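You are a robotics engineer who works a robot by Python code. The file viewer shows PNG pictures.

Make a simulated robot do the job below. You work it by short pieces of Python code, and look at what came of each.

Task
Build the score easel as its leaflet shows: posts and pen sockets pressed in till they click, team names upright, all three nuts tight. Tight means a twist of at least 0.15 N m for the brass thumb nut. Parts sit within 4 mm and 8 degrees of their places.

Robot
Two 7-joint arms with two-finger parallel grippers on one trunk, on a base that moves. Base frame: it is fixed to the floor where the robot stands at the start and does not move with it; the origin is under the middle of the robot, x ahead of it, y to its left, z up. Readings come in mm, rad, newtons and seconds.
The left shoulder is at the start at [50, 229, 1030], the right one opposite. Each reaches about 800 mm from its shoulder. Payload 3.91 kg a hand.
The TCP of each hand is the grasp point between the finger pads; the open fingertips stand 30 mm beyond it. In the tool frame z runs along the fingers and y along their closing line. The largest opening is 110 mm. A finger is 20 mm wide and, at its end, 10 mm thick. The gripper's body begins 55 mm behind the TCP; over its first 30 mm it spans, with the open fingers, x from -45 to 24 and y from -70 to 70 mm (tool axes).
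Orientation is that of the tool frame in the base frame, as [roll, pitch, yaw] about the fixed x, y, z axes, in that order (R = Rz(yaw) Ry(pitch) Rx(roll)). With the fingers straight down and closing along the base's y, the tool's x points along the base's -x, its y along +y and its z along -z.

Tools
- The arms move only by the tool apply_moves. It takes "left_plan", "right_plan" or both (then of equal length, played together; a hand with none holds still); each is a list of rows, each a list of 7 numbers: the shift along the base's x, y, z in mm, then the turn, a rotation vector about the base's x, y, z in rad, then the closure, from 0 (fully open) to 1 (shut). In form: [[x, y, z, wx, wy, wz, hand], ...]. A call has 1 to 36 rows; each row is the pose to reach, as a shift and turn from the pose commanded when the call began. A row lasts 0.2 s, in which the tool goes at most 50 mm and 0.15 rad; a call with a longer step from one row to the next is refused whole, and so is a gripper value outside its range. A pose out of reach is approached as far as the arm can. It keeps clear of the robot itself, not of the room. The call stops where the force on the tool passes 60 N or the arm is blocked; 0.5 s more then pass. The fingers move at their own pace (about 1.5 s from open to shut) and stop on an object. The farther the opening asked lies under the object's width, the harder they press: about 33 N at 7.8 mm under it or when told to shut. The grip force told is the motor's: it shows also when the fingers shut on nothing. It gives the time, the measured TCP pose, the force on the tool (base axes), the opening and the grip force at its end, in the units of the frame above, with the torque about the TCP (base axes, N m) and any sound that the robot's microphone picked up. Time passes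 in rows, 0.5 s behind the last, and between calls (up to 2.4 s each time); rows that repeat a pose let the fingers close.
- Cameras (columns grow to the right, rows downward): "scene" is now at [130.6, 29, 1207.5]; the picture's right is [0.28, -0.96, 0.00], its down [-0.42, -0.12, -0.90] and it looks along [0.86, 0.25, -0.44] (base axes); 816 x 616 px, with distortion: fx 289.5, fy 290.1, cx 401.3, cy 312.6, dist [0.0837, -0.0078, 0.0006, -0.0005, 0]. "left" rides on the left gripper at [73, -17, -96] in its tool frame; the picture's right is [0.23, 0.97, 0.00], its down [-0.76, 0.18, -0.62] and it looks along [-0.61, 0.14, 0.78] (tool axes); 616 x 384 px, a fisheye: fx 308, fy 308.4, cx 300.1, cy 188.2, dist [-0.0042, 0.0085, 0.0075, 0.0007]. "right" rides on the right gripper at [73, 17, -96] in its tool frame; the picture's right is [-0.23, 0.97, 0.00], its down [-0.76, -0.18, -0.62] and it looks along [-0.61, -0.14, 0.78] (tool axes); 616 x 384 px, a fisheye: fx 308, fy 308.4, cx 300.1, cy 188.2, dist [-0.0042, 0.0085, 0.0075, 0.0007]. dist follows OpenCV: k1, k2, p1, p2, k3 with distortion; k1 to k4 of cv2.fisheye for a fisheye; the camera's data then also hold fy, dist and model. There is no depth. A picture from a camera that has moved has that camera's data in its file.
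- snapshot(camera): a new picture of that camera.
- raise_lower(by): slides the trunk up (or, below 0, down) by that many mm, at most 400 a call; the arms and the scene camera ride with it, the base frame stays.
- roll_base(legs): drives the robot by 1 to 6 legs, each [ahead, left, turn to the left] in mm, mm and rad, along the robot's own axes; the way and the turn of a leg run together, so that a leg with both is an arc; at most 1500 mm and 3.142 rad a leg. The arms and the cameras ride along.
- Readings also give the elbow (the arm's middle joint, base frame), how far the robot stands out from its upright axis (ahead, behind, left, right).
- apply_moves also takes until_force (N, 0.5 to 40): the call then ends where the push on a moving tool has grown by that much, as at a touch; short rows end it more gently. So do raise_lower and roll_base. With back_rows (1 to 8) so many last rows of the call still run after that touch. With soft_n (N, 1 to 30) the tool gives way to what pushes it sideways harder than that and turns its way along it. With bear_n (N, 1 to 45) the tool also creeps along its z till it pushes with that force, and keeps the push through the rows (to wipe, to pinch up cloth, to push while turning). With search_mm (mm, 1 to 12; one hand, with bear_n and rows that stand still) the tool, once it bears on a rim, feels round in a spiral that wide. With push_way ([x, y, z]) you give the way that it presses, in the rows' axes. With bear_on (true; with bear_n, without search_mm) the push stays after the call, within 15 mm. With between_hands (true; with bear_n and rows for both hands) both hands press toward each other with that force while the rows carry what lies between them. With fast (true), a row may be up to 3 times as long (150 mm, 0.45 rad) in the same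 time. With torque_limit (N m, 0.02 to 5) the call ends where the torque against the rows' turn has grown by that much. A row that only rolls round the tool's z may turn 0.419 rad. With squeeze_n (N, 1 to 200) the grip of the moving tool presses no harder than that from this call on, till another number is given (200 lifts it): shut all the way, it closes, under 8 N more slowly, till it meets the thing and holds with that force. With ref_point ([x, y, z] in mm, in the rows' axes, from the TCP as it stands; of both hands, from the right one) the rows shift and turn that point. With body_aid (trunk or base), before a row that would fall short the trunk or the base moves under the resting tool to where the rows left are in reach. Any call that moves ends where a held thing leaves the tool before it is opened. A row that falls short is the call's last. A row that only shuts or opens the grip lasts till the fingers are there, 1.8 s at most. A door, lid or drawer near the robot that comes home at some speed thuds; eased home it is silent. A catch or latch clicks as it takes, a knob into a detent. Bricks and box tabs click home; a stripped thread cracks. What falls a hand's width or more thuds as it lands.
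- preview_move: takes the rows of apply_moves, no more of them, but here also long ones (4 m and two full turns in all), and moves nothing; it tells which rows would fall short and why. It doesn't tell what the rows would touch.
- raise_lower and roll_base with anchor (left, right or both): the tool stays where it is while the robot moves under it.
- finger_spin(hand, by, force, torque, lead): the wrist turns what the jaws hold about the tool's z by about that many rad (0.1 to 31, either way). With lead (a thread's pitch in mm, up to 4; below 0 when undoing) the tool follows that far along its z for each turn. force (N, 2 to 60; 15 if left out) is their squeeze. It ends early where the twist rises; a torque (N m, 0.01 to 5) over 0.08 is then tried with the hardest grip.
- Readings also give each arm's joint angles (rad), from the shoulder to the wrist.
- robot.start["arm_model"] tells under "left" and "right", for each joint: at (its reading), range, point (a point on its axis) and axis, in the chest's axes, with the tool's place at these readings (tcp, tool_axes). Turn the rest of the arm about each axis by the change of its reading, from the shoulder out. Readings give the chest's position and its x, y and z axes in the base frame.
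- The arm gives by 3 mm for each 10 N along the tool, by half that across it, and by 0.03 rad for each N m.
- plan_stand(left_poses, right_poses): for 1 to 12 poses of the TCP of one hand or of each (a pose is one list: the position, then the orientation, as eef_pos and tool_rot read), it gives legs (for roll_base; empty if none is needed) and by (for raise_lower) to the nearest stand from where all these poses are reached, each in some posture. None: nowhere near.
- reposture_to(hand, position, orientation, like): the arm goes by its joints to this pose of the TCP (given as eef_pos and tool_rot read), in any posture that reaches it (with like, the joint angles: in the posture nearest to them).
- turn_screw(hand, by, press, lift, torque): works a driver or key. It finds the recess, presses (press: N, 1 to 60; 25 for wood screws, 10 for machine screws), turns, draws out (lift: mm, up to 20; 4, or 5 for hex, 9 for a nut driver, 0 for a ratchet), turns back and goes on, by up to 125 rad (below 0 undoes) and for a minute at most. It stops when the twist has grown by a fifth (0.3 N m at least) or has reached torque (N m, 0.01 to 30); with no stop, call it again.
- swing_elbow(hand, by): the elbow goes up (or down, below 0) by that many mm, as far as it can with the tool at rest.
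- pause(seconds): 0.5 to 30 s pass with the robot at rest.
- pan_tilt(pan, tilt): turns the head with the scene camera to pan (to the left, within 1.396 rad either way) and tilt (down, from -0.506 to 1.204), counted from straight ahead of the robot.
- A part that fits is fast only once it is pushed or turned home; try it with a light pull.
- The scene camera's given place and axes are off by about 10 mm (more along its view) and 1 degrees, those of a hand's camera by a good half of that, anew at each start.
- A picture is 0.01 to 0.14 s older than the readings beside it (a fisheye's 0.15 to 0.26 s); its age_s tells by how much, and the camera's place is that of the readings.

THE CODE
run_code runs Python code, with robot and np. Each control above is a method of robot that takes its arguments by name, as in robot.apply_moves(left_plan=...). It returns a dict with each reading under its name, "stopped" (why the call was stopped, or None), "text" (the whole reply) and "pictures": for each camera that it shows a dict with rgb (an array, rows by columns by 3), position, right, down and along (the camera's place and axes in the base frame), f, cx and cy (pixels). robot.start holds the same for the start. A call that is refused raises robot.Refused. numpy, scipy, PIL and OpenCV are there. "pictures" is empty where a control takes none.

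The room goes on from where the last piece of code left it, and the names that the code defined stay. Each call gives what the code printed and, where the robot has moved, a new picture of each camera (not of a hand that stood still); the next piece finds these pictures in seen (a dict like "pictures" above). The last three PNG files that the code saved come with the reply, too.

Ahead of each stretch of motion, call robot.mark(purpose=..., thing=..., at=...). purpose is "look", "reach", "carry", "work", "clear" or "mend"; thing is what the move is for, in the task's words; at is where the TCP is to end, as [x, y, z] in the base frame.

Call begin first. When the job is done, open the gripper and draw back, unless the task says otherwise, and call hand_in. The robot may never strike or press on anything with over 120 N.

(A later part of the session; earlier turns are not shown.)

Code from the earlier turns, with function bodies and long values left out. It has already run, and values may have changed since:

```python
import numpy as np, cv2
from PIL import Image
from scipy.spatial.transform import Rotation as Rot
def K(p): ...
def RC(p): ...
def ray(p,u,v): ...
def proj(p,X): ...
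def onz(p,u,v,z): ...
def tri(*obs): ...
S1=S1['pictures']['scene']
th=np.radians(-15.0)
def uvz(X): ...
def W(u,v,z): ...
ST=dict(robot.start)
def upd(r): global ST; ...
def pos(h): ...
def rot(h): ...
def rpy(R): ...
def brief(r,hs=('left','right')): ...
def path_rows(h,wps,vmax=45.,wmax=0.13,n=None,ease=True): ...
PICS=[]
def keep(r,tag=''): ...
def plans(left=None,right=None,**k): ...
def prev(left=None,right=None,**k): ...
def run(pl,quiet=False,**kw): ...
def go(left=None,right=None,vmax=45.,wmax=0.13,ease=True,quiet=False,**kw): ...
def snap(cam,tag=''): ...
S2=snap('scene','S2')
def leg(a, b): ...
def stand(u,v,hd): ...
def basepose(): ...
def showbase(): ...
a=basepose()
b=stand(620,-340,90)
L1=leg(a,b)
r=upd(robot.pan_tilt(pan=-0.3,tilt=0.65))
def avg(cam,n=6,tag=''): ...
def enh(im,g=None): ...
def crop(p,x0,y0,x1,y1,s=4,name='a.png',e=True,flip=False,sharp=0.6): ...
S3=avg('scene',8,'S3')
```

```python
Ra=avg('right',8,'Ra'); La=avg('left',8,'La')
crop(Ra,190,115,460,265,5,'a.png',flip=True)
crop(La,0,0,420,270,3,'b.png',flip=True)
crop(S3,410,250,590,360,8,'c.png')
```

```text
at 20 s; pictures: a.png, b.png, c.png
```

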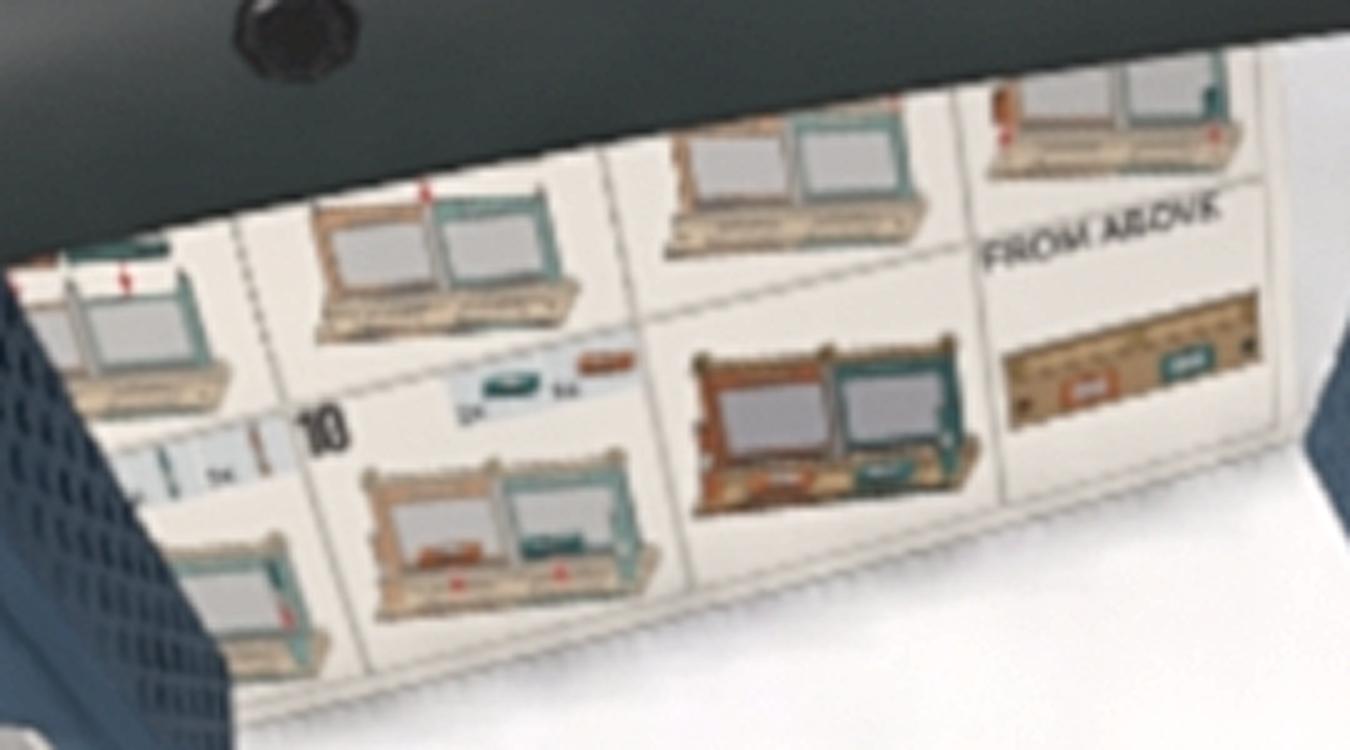

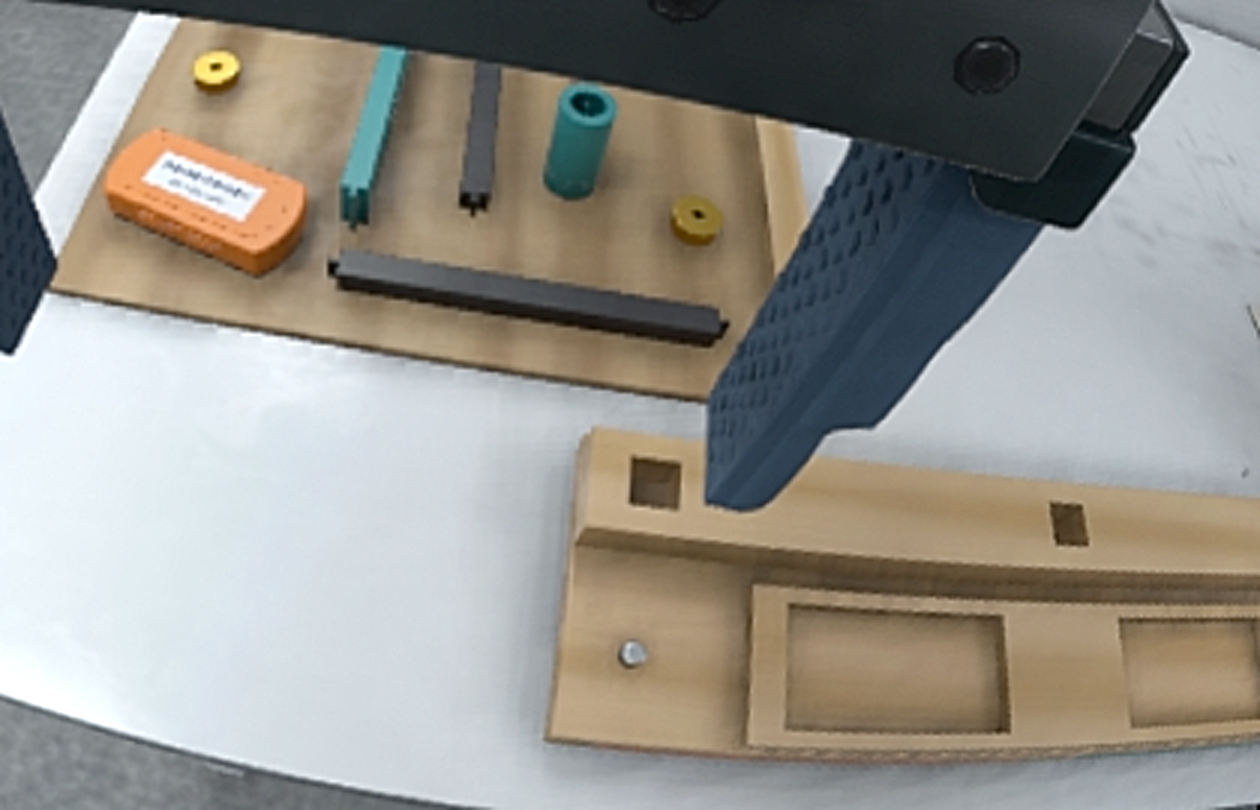

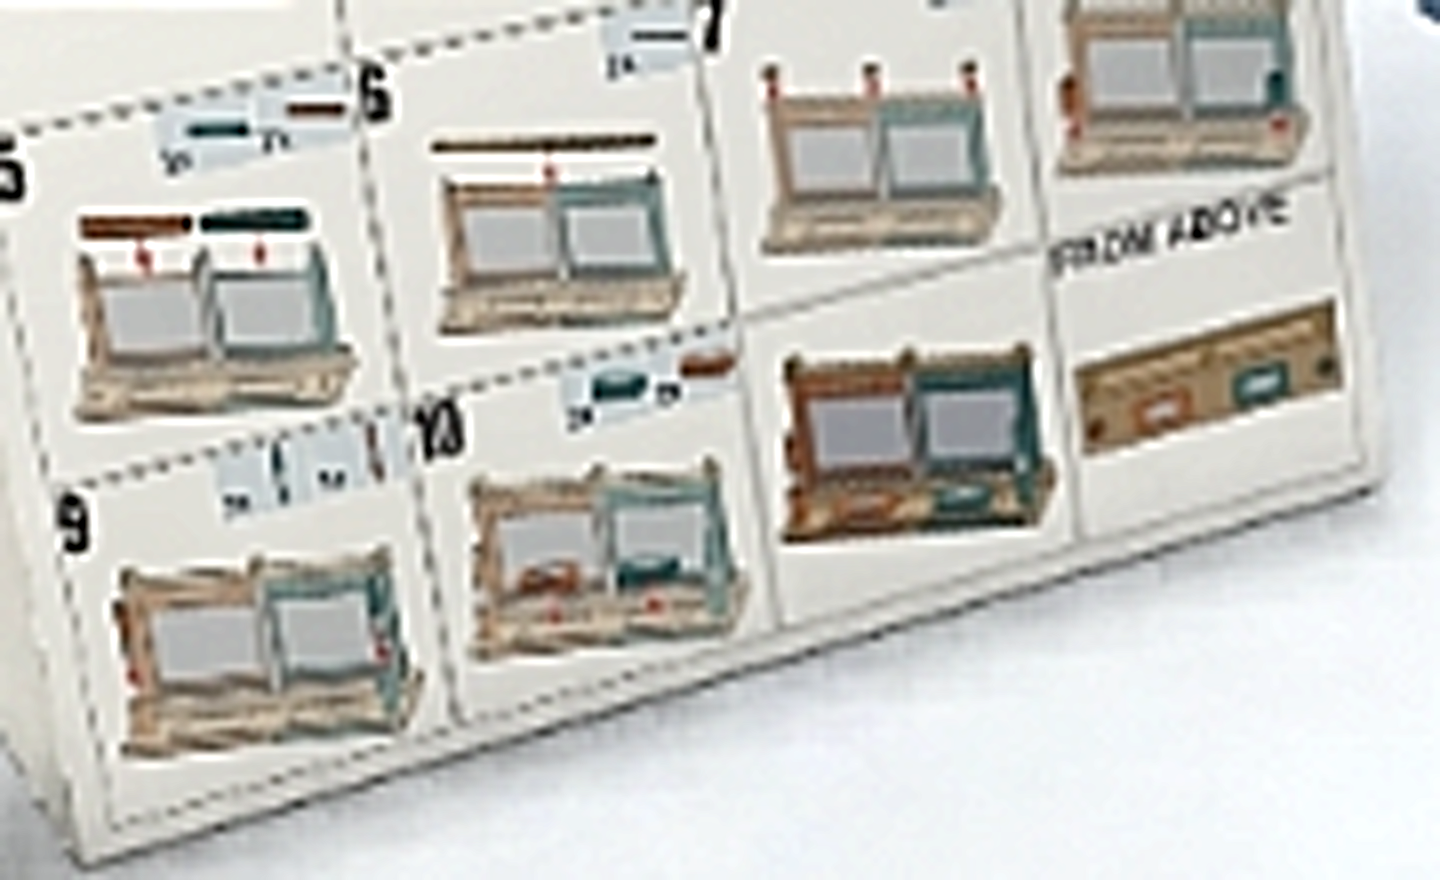

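```python
for i,p in enumerate(PICS): print(i,p['cam'],p['tag'],p['position'])
D1=[p for p in PICS if p['tag']=='drive1' and p['cam']=='scene'][0]
crop(S3,40,330,440,545,4,'a.png')
crop(D1,290,165,580,310,5,'b.png')
crop(Ra,456,10,616,290,5,'c.png')
```

```text
0 scene start [ 130.6   29.  1207.5]
1 right start [ 345.3    6.6 1128.5]
2 left start [ 315.9  384.5 1119.1]
3 scene S1 [ 113.9  -58.1 1197.6]
4 scene S2 [ 128.1   20.2 1192.9]
5 scene drive1 [ 175.7 -532.  1192.9]
6 right drive1 [ 500.8 -784.2 1156.1]
7 left drive1 [ 150.8 -124.  1120.2]
8 scene S3 [1068.8 -536.7 1188. ]
9 left stand1 [ 729.  -232.3 1120.4]
10 right stand1 [1431.5 -486.9 1157.7]
11 scene S3 [1068.8 -536.7 1188. ]
12 right Ra [1431.5 -486.9 1157.7]
13 left La [ 729.  -232.3 1120.4]
at 20 s; pictures: a.png, b.png, c.png
```

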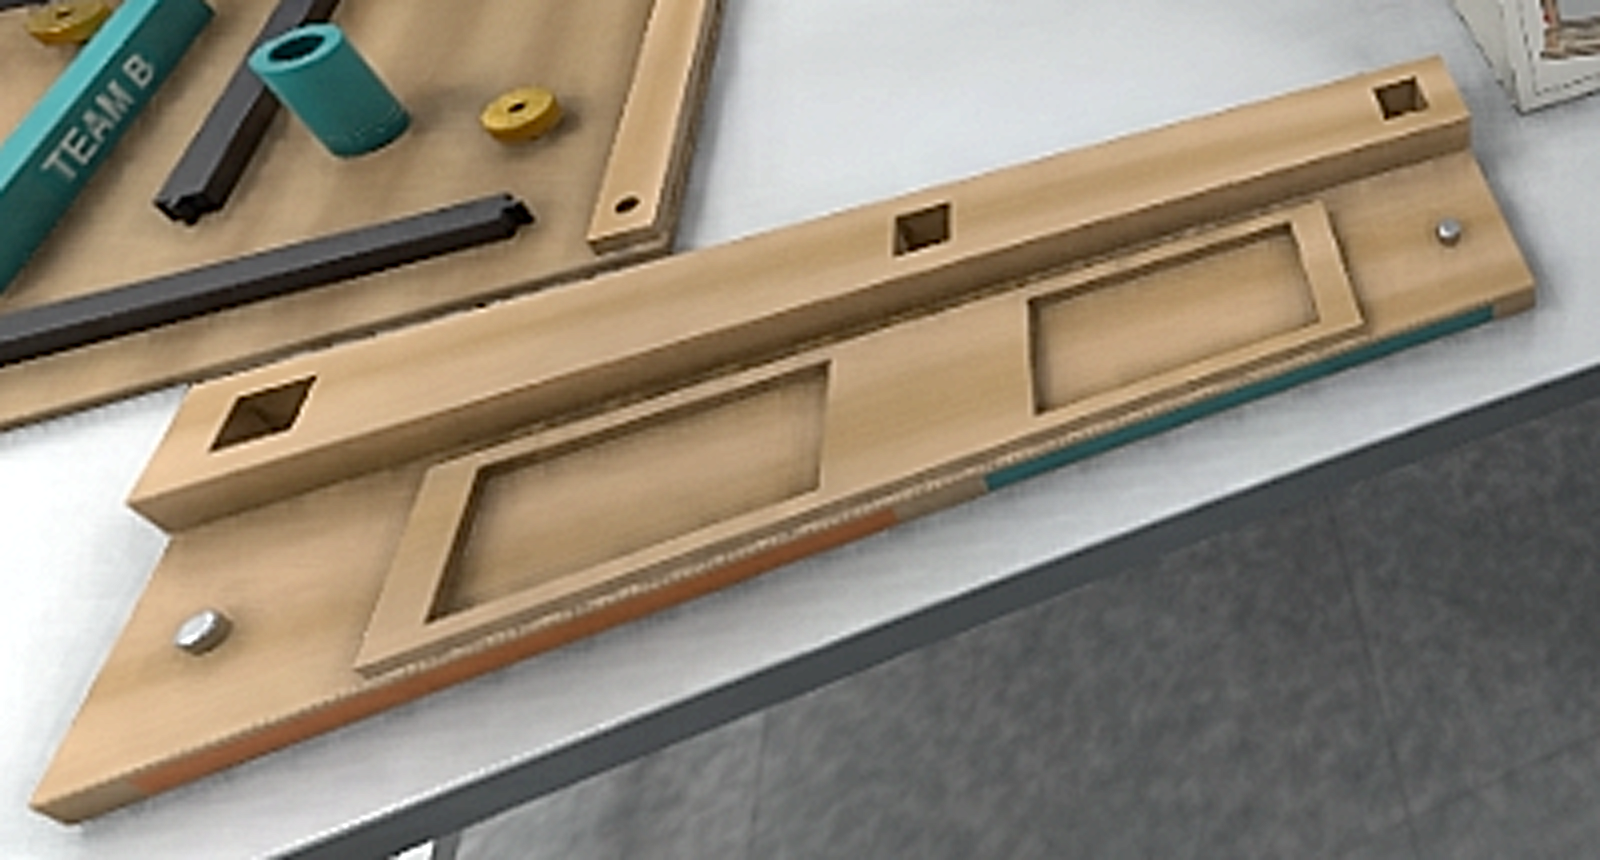

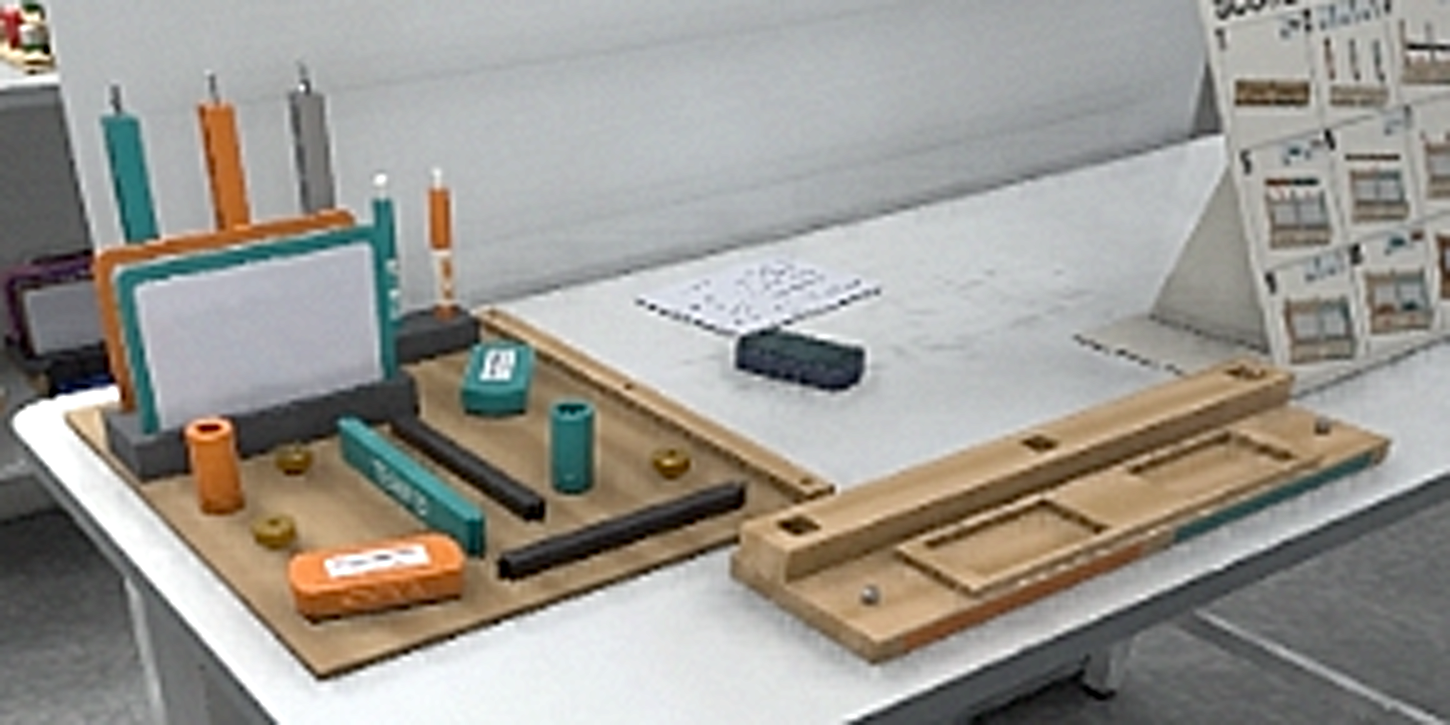

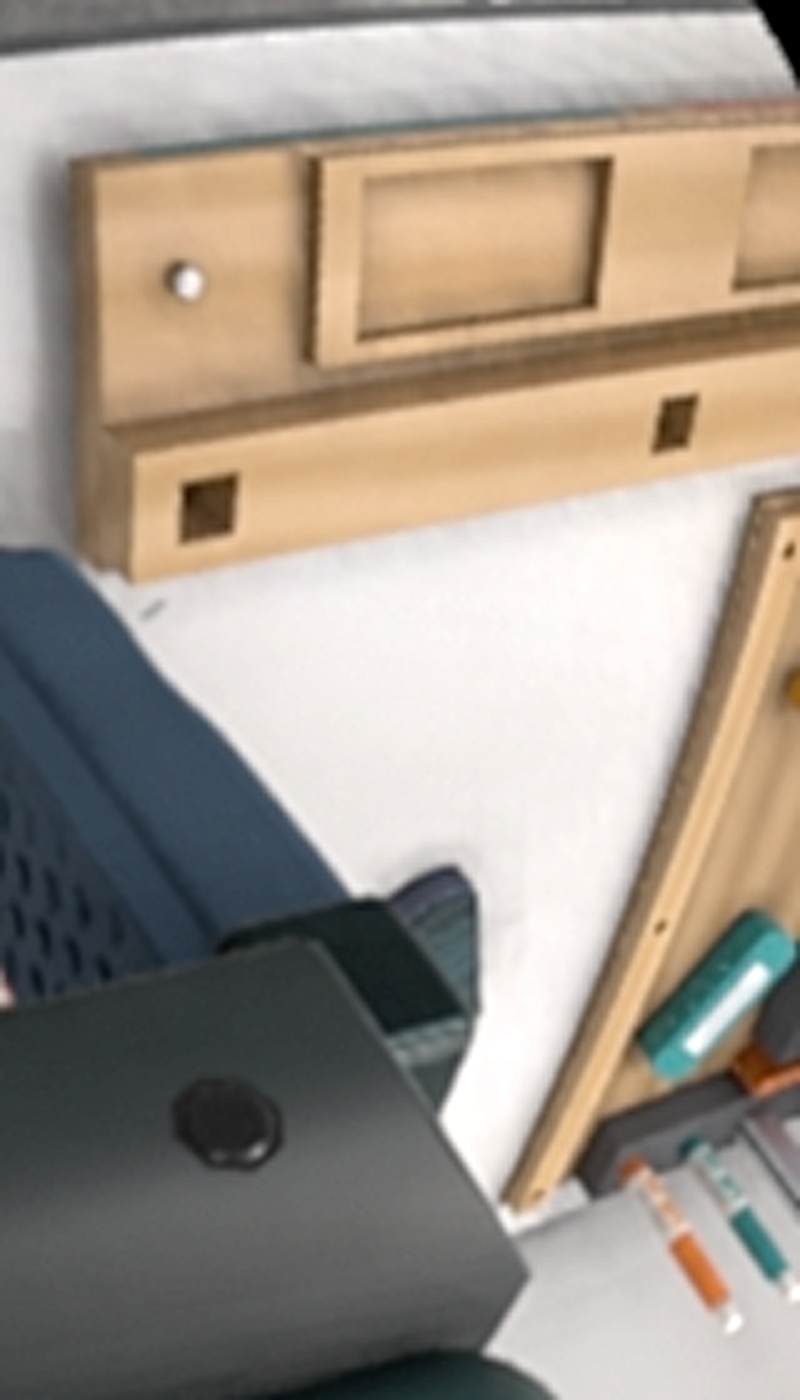

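```python
from scipy.optimize import least_squares
OBS=[]  # (pic, name, u, v, sigma)
def add(p,box,s,d,flip=False,sig=0.5):
    x0,y0,x1,y1=box
    for n,(X,Y) in d.items():
        if flip: u=x1-(X+0.5)/s-0.5; v=y1-(Y+0.5)/s-0.5
        else: u=x0+(X+0.5)/s-0.5; v=y0+(Y+0.5)/s-0.5
        OBS.append((p,n,u,v,sig))
add(S3,(0,180,0,0),4,dict(oStud=(182,78),gStud=(368,68),tPen=(599,218),oPen=(704,211),barF=(897,366),barM=(856,535),barN=(788,804),nutA=(679,707),nutB=(225,612),tSock=(456,649)))
add(S3,(40,330,0,0),4,dict(hL=(264,413),hM=(921,228),hR=(1399,98),pegL=(200,629),pegR=(1450,229),bFL=(28,806),bFR=(1536,287),rFL=(127,501),rBL=(190,384),rBR=(1441,56),rFR=(1470,116),
  e1BL=(478,466),e1BR=(831,360),e1FR=(817,491),e1FL=(426,622),e2BL=(1028,299),e2BR=(1291,222),e2FR=(1320,322),e2FL=(1034,415)))
add(S2,(270,180,0,0),4,dict(tStud=(86,143),oStud=(167,111),gStud=(234,88),tPen=(298,191),oPen=(336,172),barM=(579,338),barN=(828,385),nutA=(704,391),nutC=(464,566),tSock=(645,371),oSock=(349,486),hL=(925,428),hM=(976,311),hR=(1013,225),pegL=(1024,470),pegR=(1086,253),trayNL=(683,710),trayFL=(45,512),bFL=(1076,511)),sig=0.7)
add(S0_:=PICS[0],(280,230,0,0),4,dict(tStud=(178,137),oStud=(252,114),gStud=(315,93),tPen=(366,182),oPen=(402,165),barM=(632,325),barN=(884,385),nutA=(757,387),nutC=(511,557),oSock=(400,470),hL=(989,437),pegL=(1098,488),trayNL=(736,730),trayFL=(105,484)),sig=0.7)
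add(La,(0,0,420,270),3,dict(nutC=(215,67),nutA=(697,214),tSock=(587,104),hL=(655,482),hM=(1070,524),pegL=(634,652),trayNL=(52,288),bFL=(553,738),rBL=(593,427),rFL=(583,526),e1BL=(787,603),e1BR=(1004,615),e1FR=(1010,733),e1FL=(786,730),e2BL=(1118,618),e2FL=(1131,727)),flip=True)
add(D1,(290,165,0,0),5,dict(tStud=(115,89),oStud=(211,75),gStud=(304,66),tPen=(380,178),oPen=(437,172),barM=(629,385),barN=(808,481),nutA=(671,456),nutB=(294,453),nutC=(274,524),tSock=(572,407),oSock=(209,426),hL=(797,526),hM=(1039,443),hR=(1243,372),pegL=(870,592),pegR=(1323,423),trayNL=(321,675),trayFL=(66,411),bFL=(872,643),bFR=(1392,440)),sig=0.7)
add(Ra,(456,10,0,0),5,dict(hR=(208,508),hM=(675,423),pegR=(188,283),bFR=(97,160),rFR=(134,457),rBR=(133,584),barN=(789,551),barM=(660,927),barF=(538,1196),oPen=(731,1324),e2FR=(362,179),e2FL=(614,156),e2BL=(597,307),e2BR=(357,341)))
CAL={c:np.zeros(6) for c in('scene','left','right')}
def corr(p,d):
    q=dict(p); Rc=RC(p); U,_,Vt=np.linalg.svd(Rc); Rc=U@Vt
    q['position']=p['position']+Rc@d[:3]; Rn=Rc@Rot.from_rotvec(d[3:]).as_matrix()
    q['right'],q['down'],q['along']=Rn.T; return q
def cal(p,own=True):
    d=CAL[p['cam']].copy()
    if own and 'dd' in p: d=d+p['dd']
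    return corr(p,d)
PTS={}
EXTRA=[]
def BA(verbose=True,pic_t=0.8,pic_r=0.0015):
    global PTS
    pics=[]
    for o in OBS:
        if not any(o[0] is q for q in pics): pics.append(o[0])
    idx=lambda p:[i for i,q in enumerate(pics) if q is p][0]
    names=sorted({o[1] for o in OBS if sum(1 for b in OBS if b[1]==o[1])>=2})
    obs=[o for o in OBS if o[1] in names]
    X0=[tri(*[(cal(o[0],False),o[2],o[3]) for o in obs if o[1]==n])[0] for n in names]
    cams=list(CAL); x0=np.r_[np.concatenate([CAL[c] for c in cams]),np.zeros(6*len(pics)),np.ravel(X0)]
    pri={'scene':np.r_[7,7,10,[0.014]*3],'left':np.r_[4,4,5,[0.008]*3],'right':np.r_[4,4,5,[0.008]*3]}
    grp=[([names.index(o[1]) for o in obs if o[0] is p],np.array([[o[2],o[3]] for o in obs if o[0] is p]),np.array([o[4] for o in obs if o[0] is p])) for p in pics]
    def f(x,full=False):
        C=x[:18].reshape(3,6); D=x[18:18+6*len(pics)].reshape(-1,6); X=x[18+6*len(pics):].reshape(-1,3); out=[]; rs=[]
        for i,p in enumerate(pics):
            if not grp[i][0]: rs.append([]); continue
            e=np.atleast_2d(proj(corr(p,C[cams.index(p['cam'])]+D[i]),X[grp[i][0]]))-grp[i][1]; rs.append(e); out.append((e/grp[i][2][:,None]).ravel())
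        if full: return rs
        out+=[C[i]/pri[c] for i,c in enumerate(cams)]; out.append((D/np.r_[[pic_t]*3,[pic_r]*3]).ravel())
        Pd={n:X[i] for i,n in enumerate(names)}
        for g in EXTRA: out.append(np.atleast_1d(g(Pd)))
        return np.concatenate(out)
    s=least_squares(f,x0,loss='soft_l1',f_scale=2.0,x_scale='jac'); x=s.x
    cov=np.linalg.inv(s.jac.T@s.jac); sd=np.sqrt(np.diag(cov))
    for i,c in enumerate(cams): CAL[c]=x[6*i:6*i+6].copy(); print(c,CAL[c][:3],np.degrees(CAL[c][3:]),'sd',sd[6*i:6*i+3],np.degrees(sd[6*i+3:6*i+6]))
    for i,p in enumerate(pics): p['dd']=x[18+6*i:24+6*i].copy()
    X=x[18+6*len(pics):].reshape(-1,3); PTS={n:X[i] for i,n in enumerate(names)}; SD=sd[18+6*len(pics):].reshape(-1,3)
    for i,(p,e) in enumerate(zip(pics,f(x,True))):
        if len(e): print(p['cam'],p['tag'],'rms %.2f'%np.sqrt(np.mean(e**2)),'dd',p['dd'][:3],np.degrees(p['dd'][3:]),[(names[j],np.round(ee,1)) for j,ee in zip(grp[i][0],e) if np.linalg.norm(ee)>1.2])
    if verbose:
        for i,n in enumerate(names): print(n,uvz(PTS[n]),'sd',SD[i])
BA()
```

```text
scene [-4.83  3.17 -2.3 ] [-0.54 -0.29  0.62] sd [3.03 3.4  3.52] [0.19 0.15 0.17]
left [1.35 0.08 1.84] [ 0.16  0.12 -0.24] sd [2.87 3.02 3.33] [0.32 0.27 0.19]
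right [-0.74  2.93  2.14] [-0.36 -0.14  0.58] sd [3.04 3.2  3.74] [0.29 0.26 0.22]
scene S3 rms 0.17 dd [-0.13  0.   -0.01] [-0.   -0.01 -0.02] []
scene S2 rms 0.18 dd [ 0.03 -0.01  0.05] [0.01 0.02 0.02] []
scene start rms 0.27 dd [ 0.01 -0.07  0.22] [0.01 0.01 0.  ] []
left La rms 0.17 dd [0.05 0.   0.05] [ 0.01  0.   -0.01] []
scene drive1 rms 0.33 dd [ 0.03  0.12 -0.28] [-0.02 -0.03  0.  ] []
right Ra rms 0.15 dd [-0.03  0.11  0.05] [-0.01 -0.    0.02] []
bFL [298.31  38.08 768.19] sd [2.65 2.86 3.68]
bFR [767.52  38.86 768.49] sd [2.39 2.9  4.15]
barF [403.59 639.94 766.15] sd [2.38 6.19 5.39]
barM [404.46 431.66 766.33] sd [2.25 2.7  4.18]
barN [406.22 223.14 766.93] sd [2.38 2.73 3.85]
e1BL [387.58 100.08 776.47] sd [2.5  2.79 3.68]
e1BR [497.12 100.3  776.34] sd [2.45 2.8  3.69]
e1FL [388.32  47.24 776.84] sd [2.57 2.83 3.62]
e1FR [496.56  47.57 775.87] sd [2.51 2.85 3.62]
e2BL [568.47 100.66 776.21] sd [2.41 2.78 3.68]
e2BR [677.44 101.1  776.64] sd [2.34 2.95 4.03]
e2FL [568.38  48.63 776.27] sd [2.47 2.82 3.61]
e2FR [677.46  50.03 775.13] sd [2.4  2.91 3.95]
gStud [242.66 621.76 981.87] sd [2.27 2.43 4.32]
hL [323.87 139.33 790.81] sd [2.48 2.72 3.69]
hM [532.11 140.31 790.77] sd [2.37 2.69 3.68]
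hR [740.75 142.27 790.11] sd [2.26 2.86 4.02]
nutA [350.32 303.94 770.25] sd [2.33 2.67 3.94]
nutB [132.77 457.43 771.27] sd [2.56 3.87 4.47]
nutC [ 75.01 360.48 770.88] sd [2.75 2.68 4.04]
oPen [348.64 622.25 893.79] sd [2.22 2.58 4.38]
oSock [ 67.96 434.52 812.63] sd [4.13 3.03 4.78]
oStud [173.1  620.76 982.47] sd [2.29 2.41 4.33]
pegL [324.26  73.34 774.69] sd [2.57 2.81 3.66]
pegR [741.63  75.79 774.54] sd [2.34 2.86 4.04]
rBL [296.95 160.67 791.02] sd [2.48 2.77 3.8 ]
rBR [767.9  162.31 791.09] sd [2.26 3.16 4.3 ]
rFL [296.77 118.06 789.12] sd [2.53 2.78 3.76]
rFR [768.18 121.16 789.26] sd [2.29 3.04 4.24]
tPen [297.93 622.67 894.82] sd [2.26 2.57 4.39]
tSock [282.42 326.17 812.54] sd [2.33 2.7  3.92]
tStud [106.65 625.64 980.75] sd [5.1  3.91 4.6 ]
trayFL [ 30.98 661.18 750.49] sd [5.3  4.76 6.09]
trayNL [ 33.27 204.12 752.47] sd [2.85 2.84 3.74]
at 20 s; pictures: none, as the robot has not moved
```

```python
def Rdown(hd,pitch=0.,roll=0.):
    """fingers down; hd: deg in table axes of the way the hand 'faces' (camera is on the opposite side); pitch: fingers tilt toward that way"""
    a=np.radians(hd)+th
    R=Rot.from_euler('z',a).as_matrix()@Rot.from_euler('y',-np.radians(pitch)).as_matrix()@Rot.from_euler('x',np.radians(roll)).as_matrix()@np.diag([-1,1,-1.])
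    return R
def pose(X,R): return [float(x) for x in np.r_[X,rpy(R)]]
def after(legs):
    x,y,h=basepose()
    for a,l,t in legs:
        V=np.eye(2) if abs(t)<1e-6 else np.array([[np.sin(t),-(1-np.cos(t))],[1-np.cos(t),np.sin(t)]])/t
        d=V@[a,l]; x+=np.cos(h)*d[0]-np.sin(h)*d[1]; y+=np.sin(h)*d[0]+np.cos(h)*d[1]; h+=t
    return uvz([x,y,0])[:2],np.degrees(h-th)
def ps(left=None,right=None):
    k={}
    if left: k['left_poses']=left
    if right: k['right_poses']=right
    r=robot.plan_stand(**k); print(r['text'].replace('\n',' | '))
    if r.get('legs') is not None: print('   ->',after(r['legs']))
for pit in (0,45,70,90):
    print('pitch',pit); ps(left=[pose(W(243,622,950),Rdown(90,pit))])
print('both'); ps(left=[pose(W(243,622,950),Rdown(90,80)),pose(W(324,140,960),Rdown(90,80))])
print('both down'); ps(left=[pose(W(243,622,950),Rdown(90,0)),pose(W(324,140,960),Rdown(90,0))])
print('rack'); ps(left=[pose(W(160,520,880),Rdown(90,0))])
```

```text
pitch 0
legs: [[600.0, 900.0, 0.0], [0.0, 0.0, -1.571]] | by: 0.0
   -> (array([-267.63,  281.53]), np.float64(-1.9022549563592823))
pitch 45
legs: [[150.0, 150.0, 0.0], [0.0, 0.0, -0.524]] | by: 0.0
   -> (array([ 467.11, -192.97]), np.float64(58.0864261938379))
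pitch 70
legs: [[150.0, 150.0, 0.0], [0.0, 0.0, -0.524]] | by: 0.0
   -> (array([ 467.11, -192.97]), np.float64(58.0864261938379))
pitch 90
code14:21: UserWarning: Gimbal lock detected. Setting third angle to zero since it is not possible to uniquely determine all angles.
  print('pitch',pit); ps(left=[pose(W(243,622,950),Rdown(90,pit))])
legs: [[225.0, 150.0, 0.0]] | by: 0.0
   -> (array([ 469.59, -118.01]), np.float64(88.10941465869304))
both
legs: [[150.0, 75.0, 0.0], [0.0, 0.0, -1.047]] | by: -200.0
   -> (array([ 542.07, -195.44]), np.float64(28.120733508495857))
both down
legs: [[375.0, 900.0, 0.0], [0.0, 0.0, -1.571]] | by: 100.0
   -> (array([-275.06,   56.65]), np.float64(-1.9022549563592823))
rack
legs: [[150.0, 225.0, 0.0], [0.0, 0.0, -0.524]] | by: 0.0
   -> (array([ 392.15, -190.49]), np.float64(58.0864261938379))
at 20 s; pictures: scene
```

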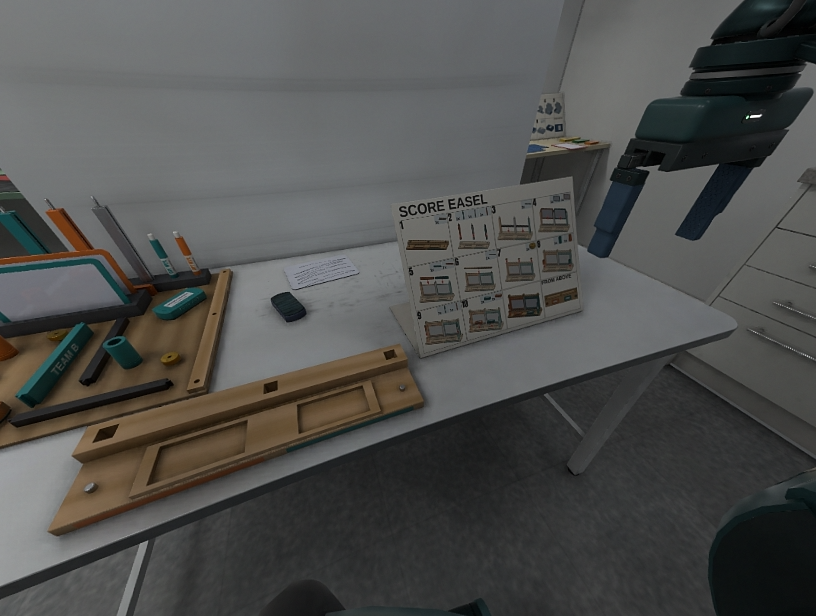

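```python
robot.mark(purpose="look", thing="room between robot and table", at=list(pos('left')))
r=upd(robot.pan_tilt(pan=0.45,tilt=1.2))
S4=avg('scene',4,'S4')
Image.fromarray(enh(S4['rgb'],0.55)).resize((1224,924),Image.BICUBIC).save('a.png')
print(S4['position'],S4['along'])
```

```text
[1003.8 -557.7 1142.9] [-0.06  0.36 -0.93]
at 21 s; pictures: scene, a.png
```

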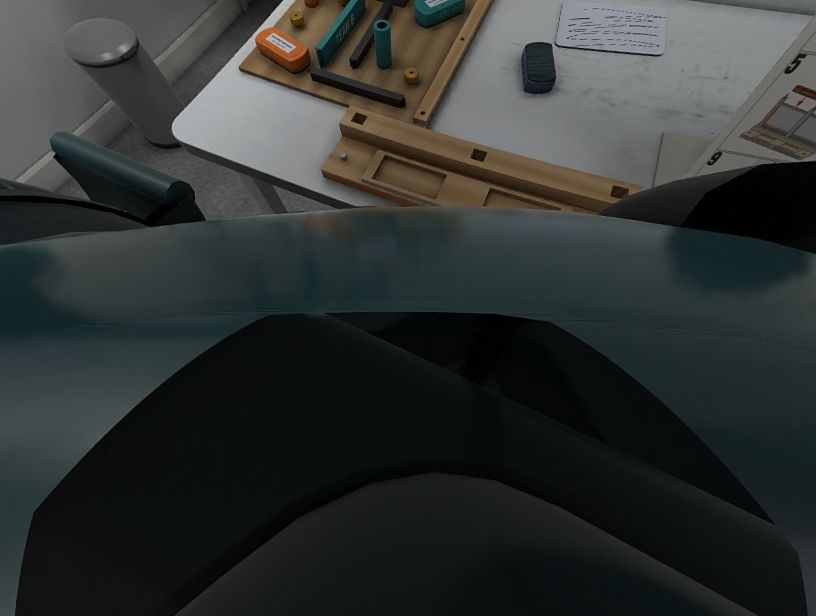

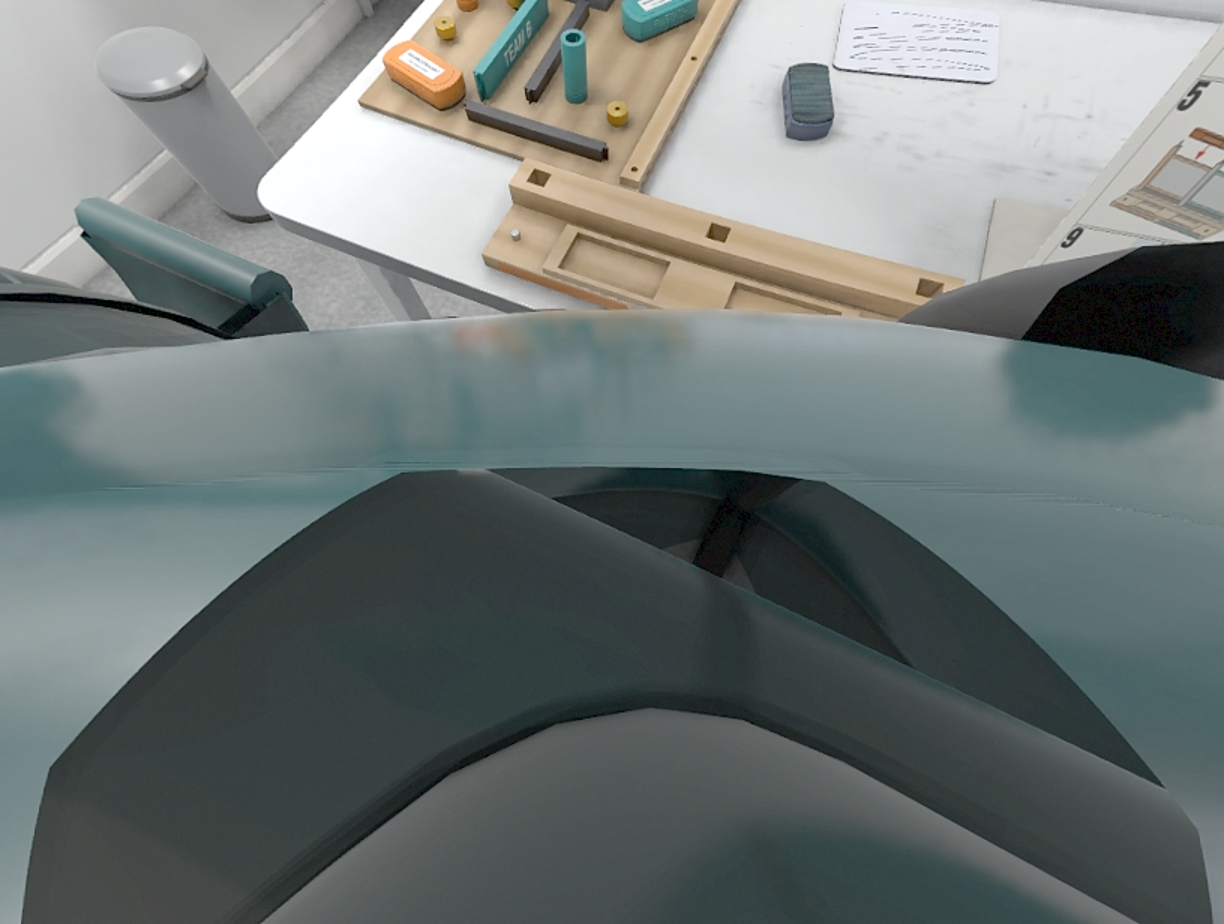

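```python
import warnings; warnings.filterwarnings('ignore')
for z in (100,200,300,400): print(z,onz(cal(S2),505,612,z), )
def probe(a,l,t,ext=770):
    b=basepose(); c,s=np.cos(b[2]),np.sin(b[2]); O=np.array([b[0]+c*a-s*l,b[1]+s*a+c*l,0]); h=b[2]+t
    Rz=Rot.from_euler('z',h).as_matrix(); Ls=[];Rs=[]
    for sg,lst in((1,Ls),(-1,Rs)):
        for ang in (5,85):
            d=Rz@np.array([np.cos(np.radians(ang)),sg*np.sin(np.radians(ang)),0]); X=O+Rz@np.array([50,sg*229,1030])+ext*d
            lst.append(pose(X,Rdown(np.degrees(h-th)+sg*ang,89)))
    r=robot.plan_stand(left_poses=Ls,right_poses=Rs)
    print('want',uvz(O)[:2],round(np.degrees(h-th)),'got',None if r.get('legs') is None else after(r['legs']),r.get('by'))
for a,l,t in [(0,0,0),(225,150,0),(300,150,0),(225,225,0),(225,300,0),(225,375,0),(150,300,0),(150,375,0),(225,150,-0.524),(225,225,-0.524),(225,300,-0.524),(150,300,-0.524),(225,225,-1.047),(150,225,-1.047),(150,300,-1.047),(150,225,-1.571)]:
    probe(a,l,t)
```

```text
100 [ 387.97 -181.32  100.  ]
200 [ 363.75 -162.5   200.  ]
300 [ 339.53 -143.67  300.  ]
400 [ 315.31 -124.85  400.  ]
want [ 612.08 -347.83] 88 got (array([ 614.56, -272.87]), np.float64(88.10941465869304)) 0.0
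want [ 469.59 -118.01] 88 got None None
want [472.06 -43.05] 88 got None None
want [ 394.63 -115.53] 88 got None None
want [ 319.67 -113.06] 88 got None None
want [ 244.71 -110.58] 88 got None None
want [ 317.19 -188.02] 88 got None None
want [ 242.23 -185.54] 88 got None None
want [ 469.59 -118.01] 58 got None None
want [ 394.63 -115.53] 58 got None None
want [ 319.67 -113.06] 58 got None None
want [ 317.19 -188.02] 58 got None None
want [ 394.63 -115.53] 28 got None None
want [ 392.15 -190.49] 28 got None None
want [ 317.19 -188.02] 28 got None None
want [ 392.15 -190.49] -2 got (array([ 467.11, -192.97]), np.float64(-1.9022549563592823)) 0.0
at 21 s; pictures: scene
```

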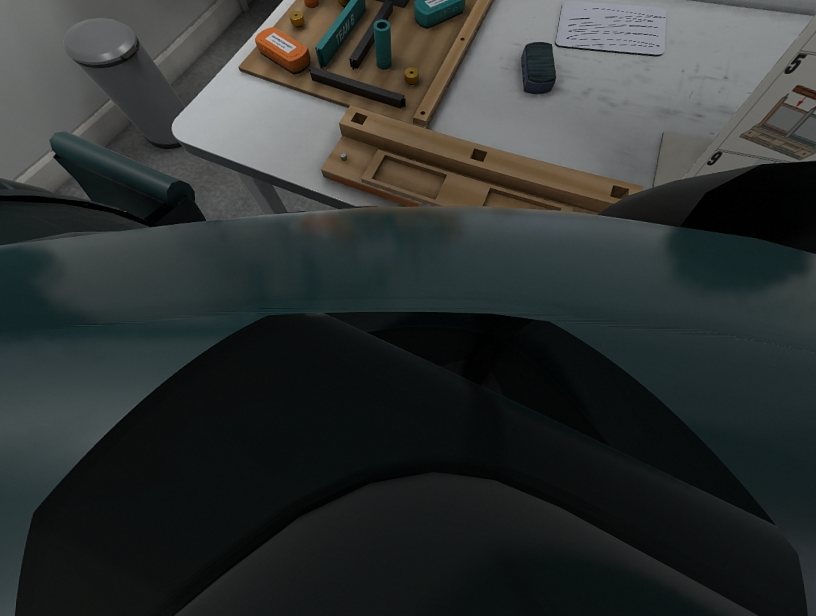

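```python
import time
t0=time.time()
for a,l,t in [(0,0,0),(150,150,0),(225,150,0),(300,150,0),(225,225,0),(225,300,0),(150,300,0),(150,375,0),(225,150,-0.524),(225,225,-0.524),(225,300,-0.524),(150,225,-0.524),(150,300,-0.524),(225,225,-1.047),(150,225,-1.047),(150,300,-1.047),(150,225,-1.571)]:
    probe(a,l,t,ext=735)
print(time.time()-t0)
```

```text
want [ 612.08 -347.83] 88 got (array([ 614.56, -272.87]), np.float64(88.10941465869304)) 0.0
want [ 467.11 -192.97] 88 got (array([ 469.59, -118.01]), np.float64(88.10941465869304)) 0.0
want [ 469.59 -118.01] 88 got (array([ 469.59, -118.01]), np.float64(88.10941465869304)) 0.0
want [472.06 -43.05] 88 got None None
want [ 394.63 -115.53] 88 got (array([ 394.63, -115.53]), np.float64(88.10941465869304)) 0.0
want [ 319.67 -113.06] 88 got None None
want [ 317.19 -188.02] 88 got (array([ 317.19, -188.02]), np.float64(88.10941465869304)) 0.0
want [ 242.23 -185.54] 88 got None None
want [ 469.59 -118.01] 58 got None None
want [ 394.63 -115.53] 58 got None None
want [ 319.67 -113.06] 58 got None None
want [ 392.15 -190.49] 58 got (array([ 392.15, -190.49]), np.float64(58.0864261938379)) 0.0
want [ 317.19 -188.02] 58 got (array([ 317.19, -188.02]), np.float64(58.0864261938379)) 0.0
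want [ 394.63 -115.53] 28 got None None
want [ 392.15 -190.49] 28 got None None
want [ 317.19 -188.02] 28 got None None
want [ 392.15 -190.49] -2 got (array([ 467.11, -192.97]), np.float64(-1.9022549563592823)) 0.0
2.1558589935302734
at 21 s; pictures: scene
```

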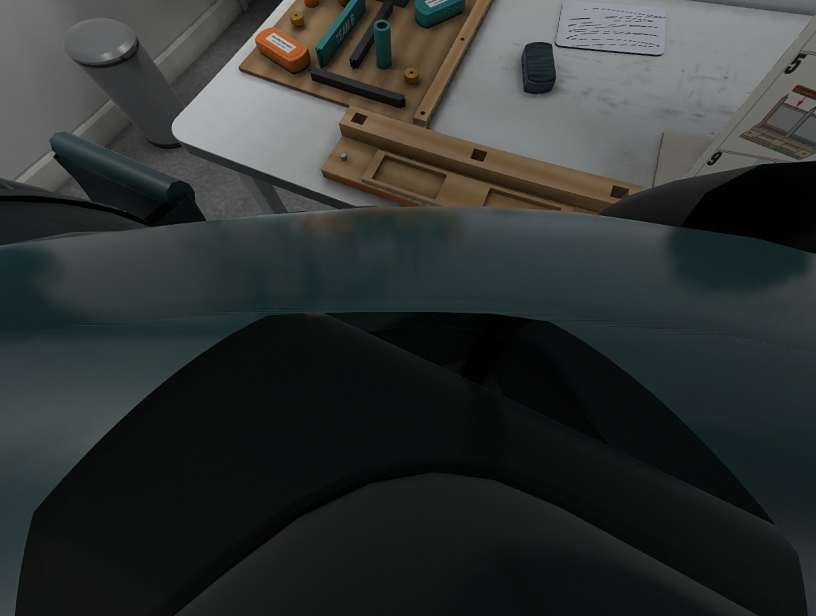

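```python
AM=robot.start['arm_model']
def rodr(a,t):
    Kx=np.array([[0,-a[2],a[1]],[a[2],0,-a[0]],[-a[1],a[0],0]]); return np.eye(3)+np.sin(t)*Kx+(1-np.cos(t))*Kx@Kx
AX={h:np.array(AM[h]['axis'])/np.linalg.norm(AM[h]['axis'],axis=1)[:,None] for h in AM}
PT={h:np.array(AM[h]['point']) for h in AM}
def fk(h,q):
    m=AM[h]; R=np.eye(3); t=np.zeros(3); pts=[];axs=[]
    for i in range(7):
        p=R@PT[h][i]+t; a=R@AX[h][i]; pts.append(p); axs.append(a)
        Ri=rodr(a,q[i]-m['at'][i]); R=Ri@R; t=Ri@(t-p)+p
    return R@np.array(m['tcp'])+t, R@np.array(m['tool_axes']).T, np.array(pts), np.array(axs)
def chest(st,z): return np.array([st[0],st[1],z]),Rot.from_euler('z',st[2]).as_matrix()
def ik(h,X,R,st,z,q0,it=80,mar=0.02):
    c,Rc=chest(st,z); Xc=Rc.T@(np.array(X)-c); Rt=Rc.T@R; q=np.array(q0,float); lo,hi=np.array(AM[h]['range']).T; lo=lo+mar; hi=hi-mar
    for _ in range(it):
        p,Rr,pts,axs=fk(h,q); e=np.r_[(Xc-p)/300,Rot.from_matrix(Rt@Rr.T).as_rotvec()]
        if np.linalg.norm(e)<1e-3: break
        J=np.r_[np.cross(axs,p-pts).T/300,axs.T]; w=np.ones(7)
        for _ in range(3):
            Jw=J*w; dq=w*(Jw.T@np.linalg.solve(Jw@Jw.T+1e-3*np.eye(6),e))
            bad=((q<=lo+1e-6)&(dq<0))|((q>=hi-1e-6)&(dq>0))
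            if not bad.any(): break
            w[bad]=0
        dq*=min(1,0.4/max(np.abs(dq).max(),1e-9)); q=np.clip(q+dq,lo,hi)
    return q,np.linalg.norm(e),(Rc@pts.T).T+c
for h in('left','right'):
    c,Rc=chest(basepose(),ST['chest position'][2]); p,R,pts,_=fk(h,ST[h+'_joint angles']); print(h,Rc@p+c-pos(h),Rot.from_matrix(Rc@R@rot(h).T).as_rotvec(),Rc@pts[3]+c-ST[h+'_elbow'])
rng=np.random.default_rng(0)
def best(h,X,R,st,z,n=6):
    lo,hi=np.array(AM[h]['range']).T; out=None
    for k in range(n):
        q0=np.array(ST[h+'_joint angles']) if k==0 else np.array(ST[h+'_joint angles'])+rng.normal(0,0.7,7)
        q,e,pts=ik(h,X,R,st,z,np.clip(q0,lo,hi))
        if e<2e-3:
            m=np.min(np.minimum(q-lo,hi-q))
            if out is None or m>out[0]: out=(m,q,pts)
    return out
T={'tealpost30':(W(104,622,945),Rdown(90,30)),'tealpost45':(W(104,622,945),Rdown(90,45)),'tealpostUp45':(W(104,622,1010),Rdown(90,45)),'gray0':(W(243,622,955),Rdown(90,0)),'teal0':(W(104,622,955),Rdown(90,0)),
 'insL45':(W(324,140,945),Rdown(90,45)),'insR45':(W(741,140,945),Rdown(90,45)),'insL0':(W(324,140,960),Rdown(90,0)),'insR0':(W(741,140,1010),Rdown(90,0)),
 'board':(W(160,545,890),Rdown(0,0)),'boardUp':(W(160,545,980),Rdown(0,0)),'teamA':(W(165,580,790),Rdown(0,0)),'bIns':(W(428,140,1090),Rdown(0,0)),'bInsR':(W(636,140,1090),Rdown(0,0)),'pen30':(W(349,622,870),Rdown(90,30)),'pegL':(W(324,74,820),Rdown(90,20))}
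for s in [(330,-185,58),(395,-125,88),(330,-185,88),(360,-160,70)]:
    for z in (1030,1130):
        print(s,z,{k:(None if (o:=best('left',*v,stand(*s),z,3)) is None else round(o[0],2)) for k,v in T.items()})
```

```text
left [0.28 1.8  0.64] [-0. -0.  0.] [-0.43  3.02 -1.64]
right [1.12 2.26 1.34] [-0. -0. -0.] [-0.53  2.19 -2.01]
(330, -185, 58) 1030 {'tealpost30': np.float64(0.76), 'tealpost45': np.float64(0.86), 'tealpostUp45': np.float64(0.86), 'gray0': None, 'teal0': None, 'insL45': None, 'insR45': None, 'insL0': np.float64(0.11), 'insR0': None, 'board': np.float64(0.37), 'boardUp': np.float64(0.18), 'teamA': np.float64(0.42), 'bIns': np.float64(0.4), 'bInsR': np.float64(0.26), 'pen30': np.float64(0.75), 'pegL': None}
(330, -185, 58) 1130 {'tealpost30': np.float64(0.9), 'tealpost45': np.float64(1.15), 'tealpostUp45': np.float64(0.82), 'gray0': None, 'teal0': None, 'insL45': None, 'insR45': None, 'insL0': None, 'insR0': None, 'board': np.float64(0.59), 'boardUp': np.float64(0.41), 'teamA': None, 'bIns': np.float64(0.34), 'bInsR': np.float64(0.31), 'pen30': np.float64(0.66), 'pegL': None}
(395, -125, 88) 1030 {'tealpost30': np.float64(0.44), 'tealpost45': np.float64(0.92), 'tealpostUp45': np.float64(0.84), 'gray0': None, 'teal0': None, 'insL45': None, 'insR45': None, 'insL0': np.float64(0.21), 'insR0': None, 'board': None, 'boardUp': None, 'teamA': None, 'bIns': np.float64(0.38), 'bInsR': None, 'pen30': None, 'pegL': None}
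(395, -125, 88) 1130 {'tealpost30': np.float64(0.52), 'tealpost45': np.float64(0.88), 'tealpostUp45': np.float64(0.93), 'gray0': None, 'teal0': None, 'insL45': None, 'insR45': None, 'insL0': np.float64(0.12), 'insR0': None, 'board': None, 'boardUp': None, 'teamA': None, 'bIns': np.float64(0.44), 'bInsR': None, 'pen30': None, 'pegL': None}
(330, -185, 88) 1030 {'tealpost30': None, 'tealpost45': None, 'tealpostUp45': None, 'gray0': None, 'teal0': None, 'insL45': np.float64(0.13), 'insR45': None, 'insL0': np.float64(0.49), 'insR0': None, 'board': None, 'boardUp': None, 'teamA': None, 'bIns': np.float64(0.37), 'bInsR': None, 'pen30': None, 'pegL': np.float64(0.12)}
(330, -185, 88) 1130 {'tealpost30': None, 'tealpost45': None, 'tealpostUp45': None, 'gray0': None, 'teal0': None, 'insL45': np.float64(0.13), 'insR45': None, 'insL0': np.float64(0.45), 'insR0': None, 'board': None, 'boardUp': None, 'teamA': None, 'bIns': np.float64(0.35), 'bInsR': None, 'pen30': None, 'pegL': np.float64(0.23)}
(360, -160, 70) 1030 {'tealpost30': np.float64(0.79), 'tealpost45': np.float64(0.93), 'tealpostUp45': np.float64(0.91), 'gray0': None, 'teal0': None, 'insL45': None, 'insR45': None, 'insL0': np.float64(0.14), 'insR0': None, 'board': np.float64(0.41), 'boardUp': np.float64(0.31), 'teamA': None, 'bIns': np.float64(0.42), 'bInsR': np.float64(0.1), 'pen30': np.float64(0.6), 'pegL': None}
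(360, -160, 70) 1130 {'tealpost30': np.float64(0.88), 'tealpost45': np.float64(1.05), 'tealpostUp45': np.float64(1.03), 'gray0': None, 'teal0': None, 'insL45': None, 'insR45': None, 'insL0': np.float64(0.04), 'insR0': None, 'board': np.float64(0.57), 'boardUp': np.float64(0.44), 'teamA': None, 'bIns': np.float64(0.47), 'bInsR': np.float64(0.17), 'pen30': np.float64(0.49), 'pegL': None}
at 21 s; pictures: none, as the robot has not moved
```

```python
c3=cal(S3)
for n,uv,z in [('edge',(170,535),750),('edge',(440,421),750),('edge',(700,338),750),('leafBL',(421,358),751),('leafBR',(583,311),751),('leafback',(390,307),751)]:
    print(n,uvz(onz(c3,*uv,z)))
print('leafTL',uvz(tri((c3,391,204),(cal(D1),530,162))[0]),'leafTR',uvz(tri((c3,572,177),(cal(D1),596,151))[0]))
print('leg',uvz(onz(cal(D1),397,477,0)),uvz(onz(cal(S2),469,532,0)))
def mg(h,X,R,s,z,n=4):
    o=best(h,X,R,stand(*s),z,n); return None if o is None else round(float(o[0]),2)
sA=(345,-178,64)
for z in (1080,1130):
  for p in (20,25,30,35):
    print(z,p,[mg('left',W(u,622,zz),Rdown(90,p),sA,z) for u in(104,173,243) for zz in(940,975)],
      'ins from A',[mg('left',W(u,140,955),Rdown(90,p),sA,z) for u in(324,532,741)])
for s in [(450,-300,64),(560,-300,64),(620,-300,75),(560,-280,88)]:
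    print(s,[mg('left',W(u,140,zz),Rdown(90,28),s,1130) for u in(324,532,741) for zz in (945,1000)])
```

```text
edge [416.49  -9.94 750.  ]
edge [784.16   8.23 750.  ]
edge [1367.47   13.78  750.  ]
leafBL [807.83 146.99 751.  ]
leafBR [1227.87  160.28  751.  ]
leafback [800.8  334.73 751.  ]
leafTL [ 799.69  292.4  1014.43] leafTR [1213.13  300.33 1011.14]
leg [64.33 53.6   0.  ] [52.88 62.19  0.  ]
1080 20 [0.58, 0.53, 0.61, 0.57, 0.54, 0.49] ins from A [None, 0.45, None]
1080 25 [0.76, 0.73, 0.79, 0.73, 0.73, 0.7] ins from A [None, 0.41, None]
1080 30 [0.88, 0.83, 0.88, 0.81, 0.86, 0.81] ins from A [None, 0.37, None]
1080 35 [0.94, 0.9, 0.86, 0.88, 0.91, 0.86] ins from A [None, 0.37, None]
1130 20 [0.59, 0.59, 0.63, 0.62, 0.56, 0.55] ins from A [None, 0.47, None]
1130 25 [0.76, 0.77, 0.79, 0.79, 0.73, 0.73] ins from A [None, 0.43, None]
1130 30 [0.84, 0.9, 0.84, 0.89, 0.87, 0.87] ins from A [None, 0.38, None]
1130 35 [1.0, 0.93, 0.82, 0.85, 0.83, 0.85] ins from A [None, 0.34, None]
(450, -300, 64) [None, None, 0.41, 0.41, 0.3, 0.29]
(560, -300, 64) [None, None, 0.11, 0.12, 0.56, 0.57]
(620, -300, 75) [0.12, 0.12, 0.16, 0.17, 0.54, 0.57]
(560, -280, 88) [0.17, 0.18, 0.41, 0.42, 0.11, 0.13]
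at 21 s; pictures: none, as the robot has not moved
```

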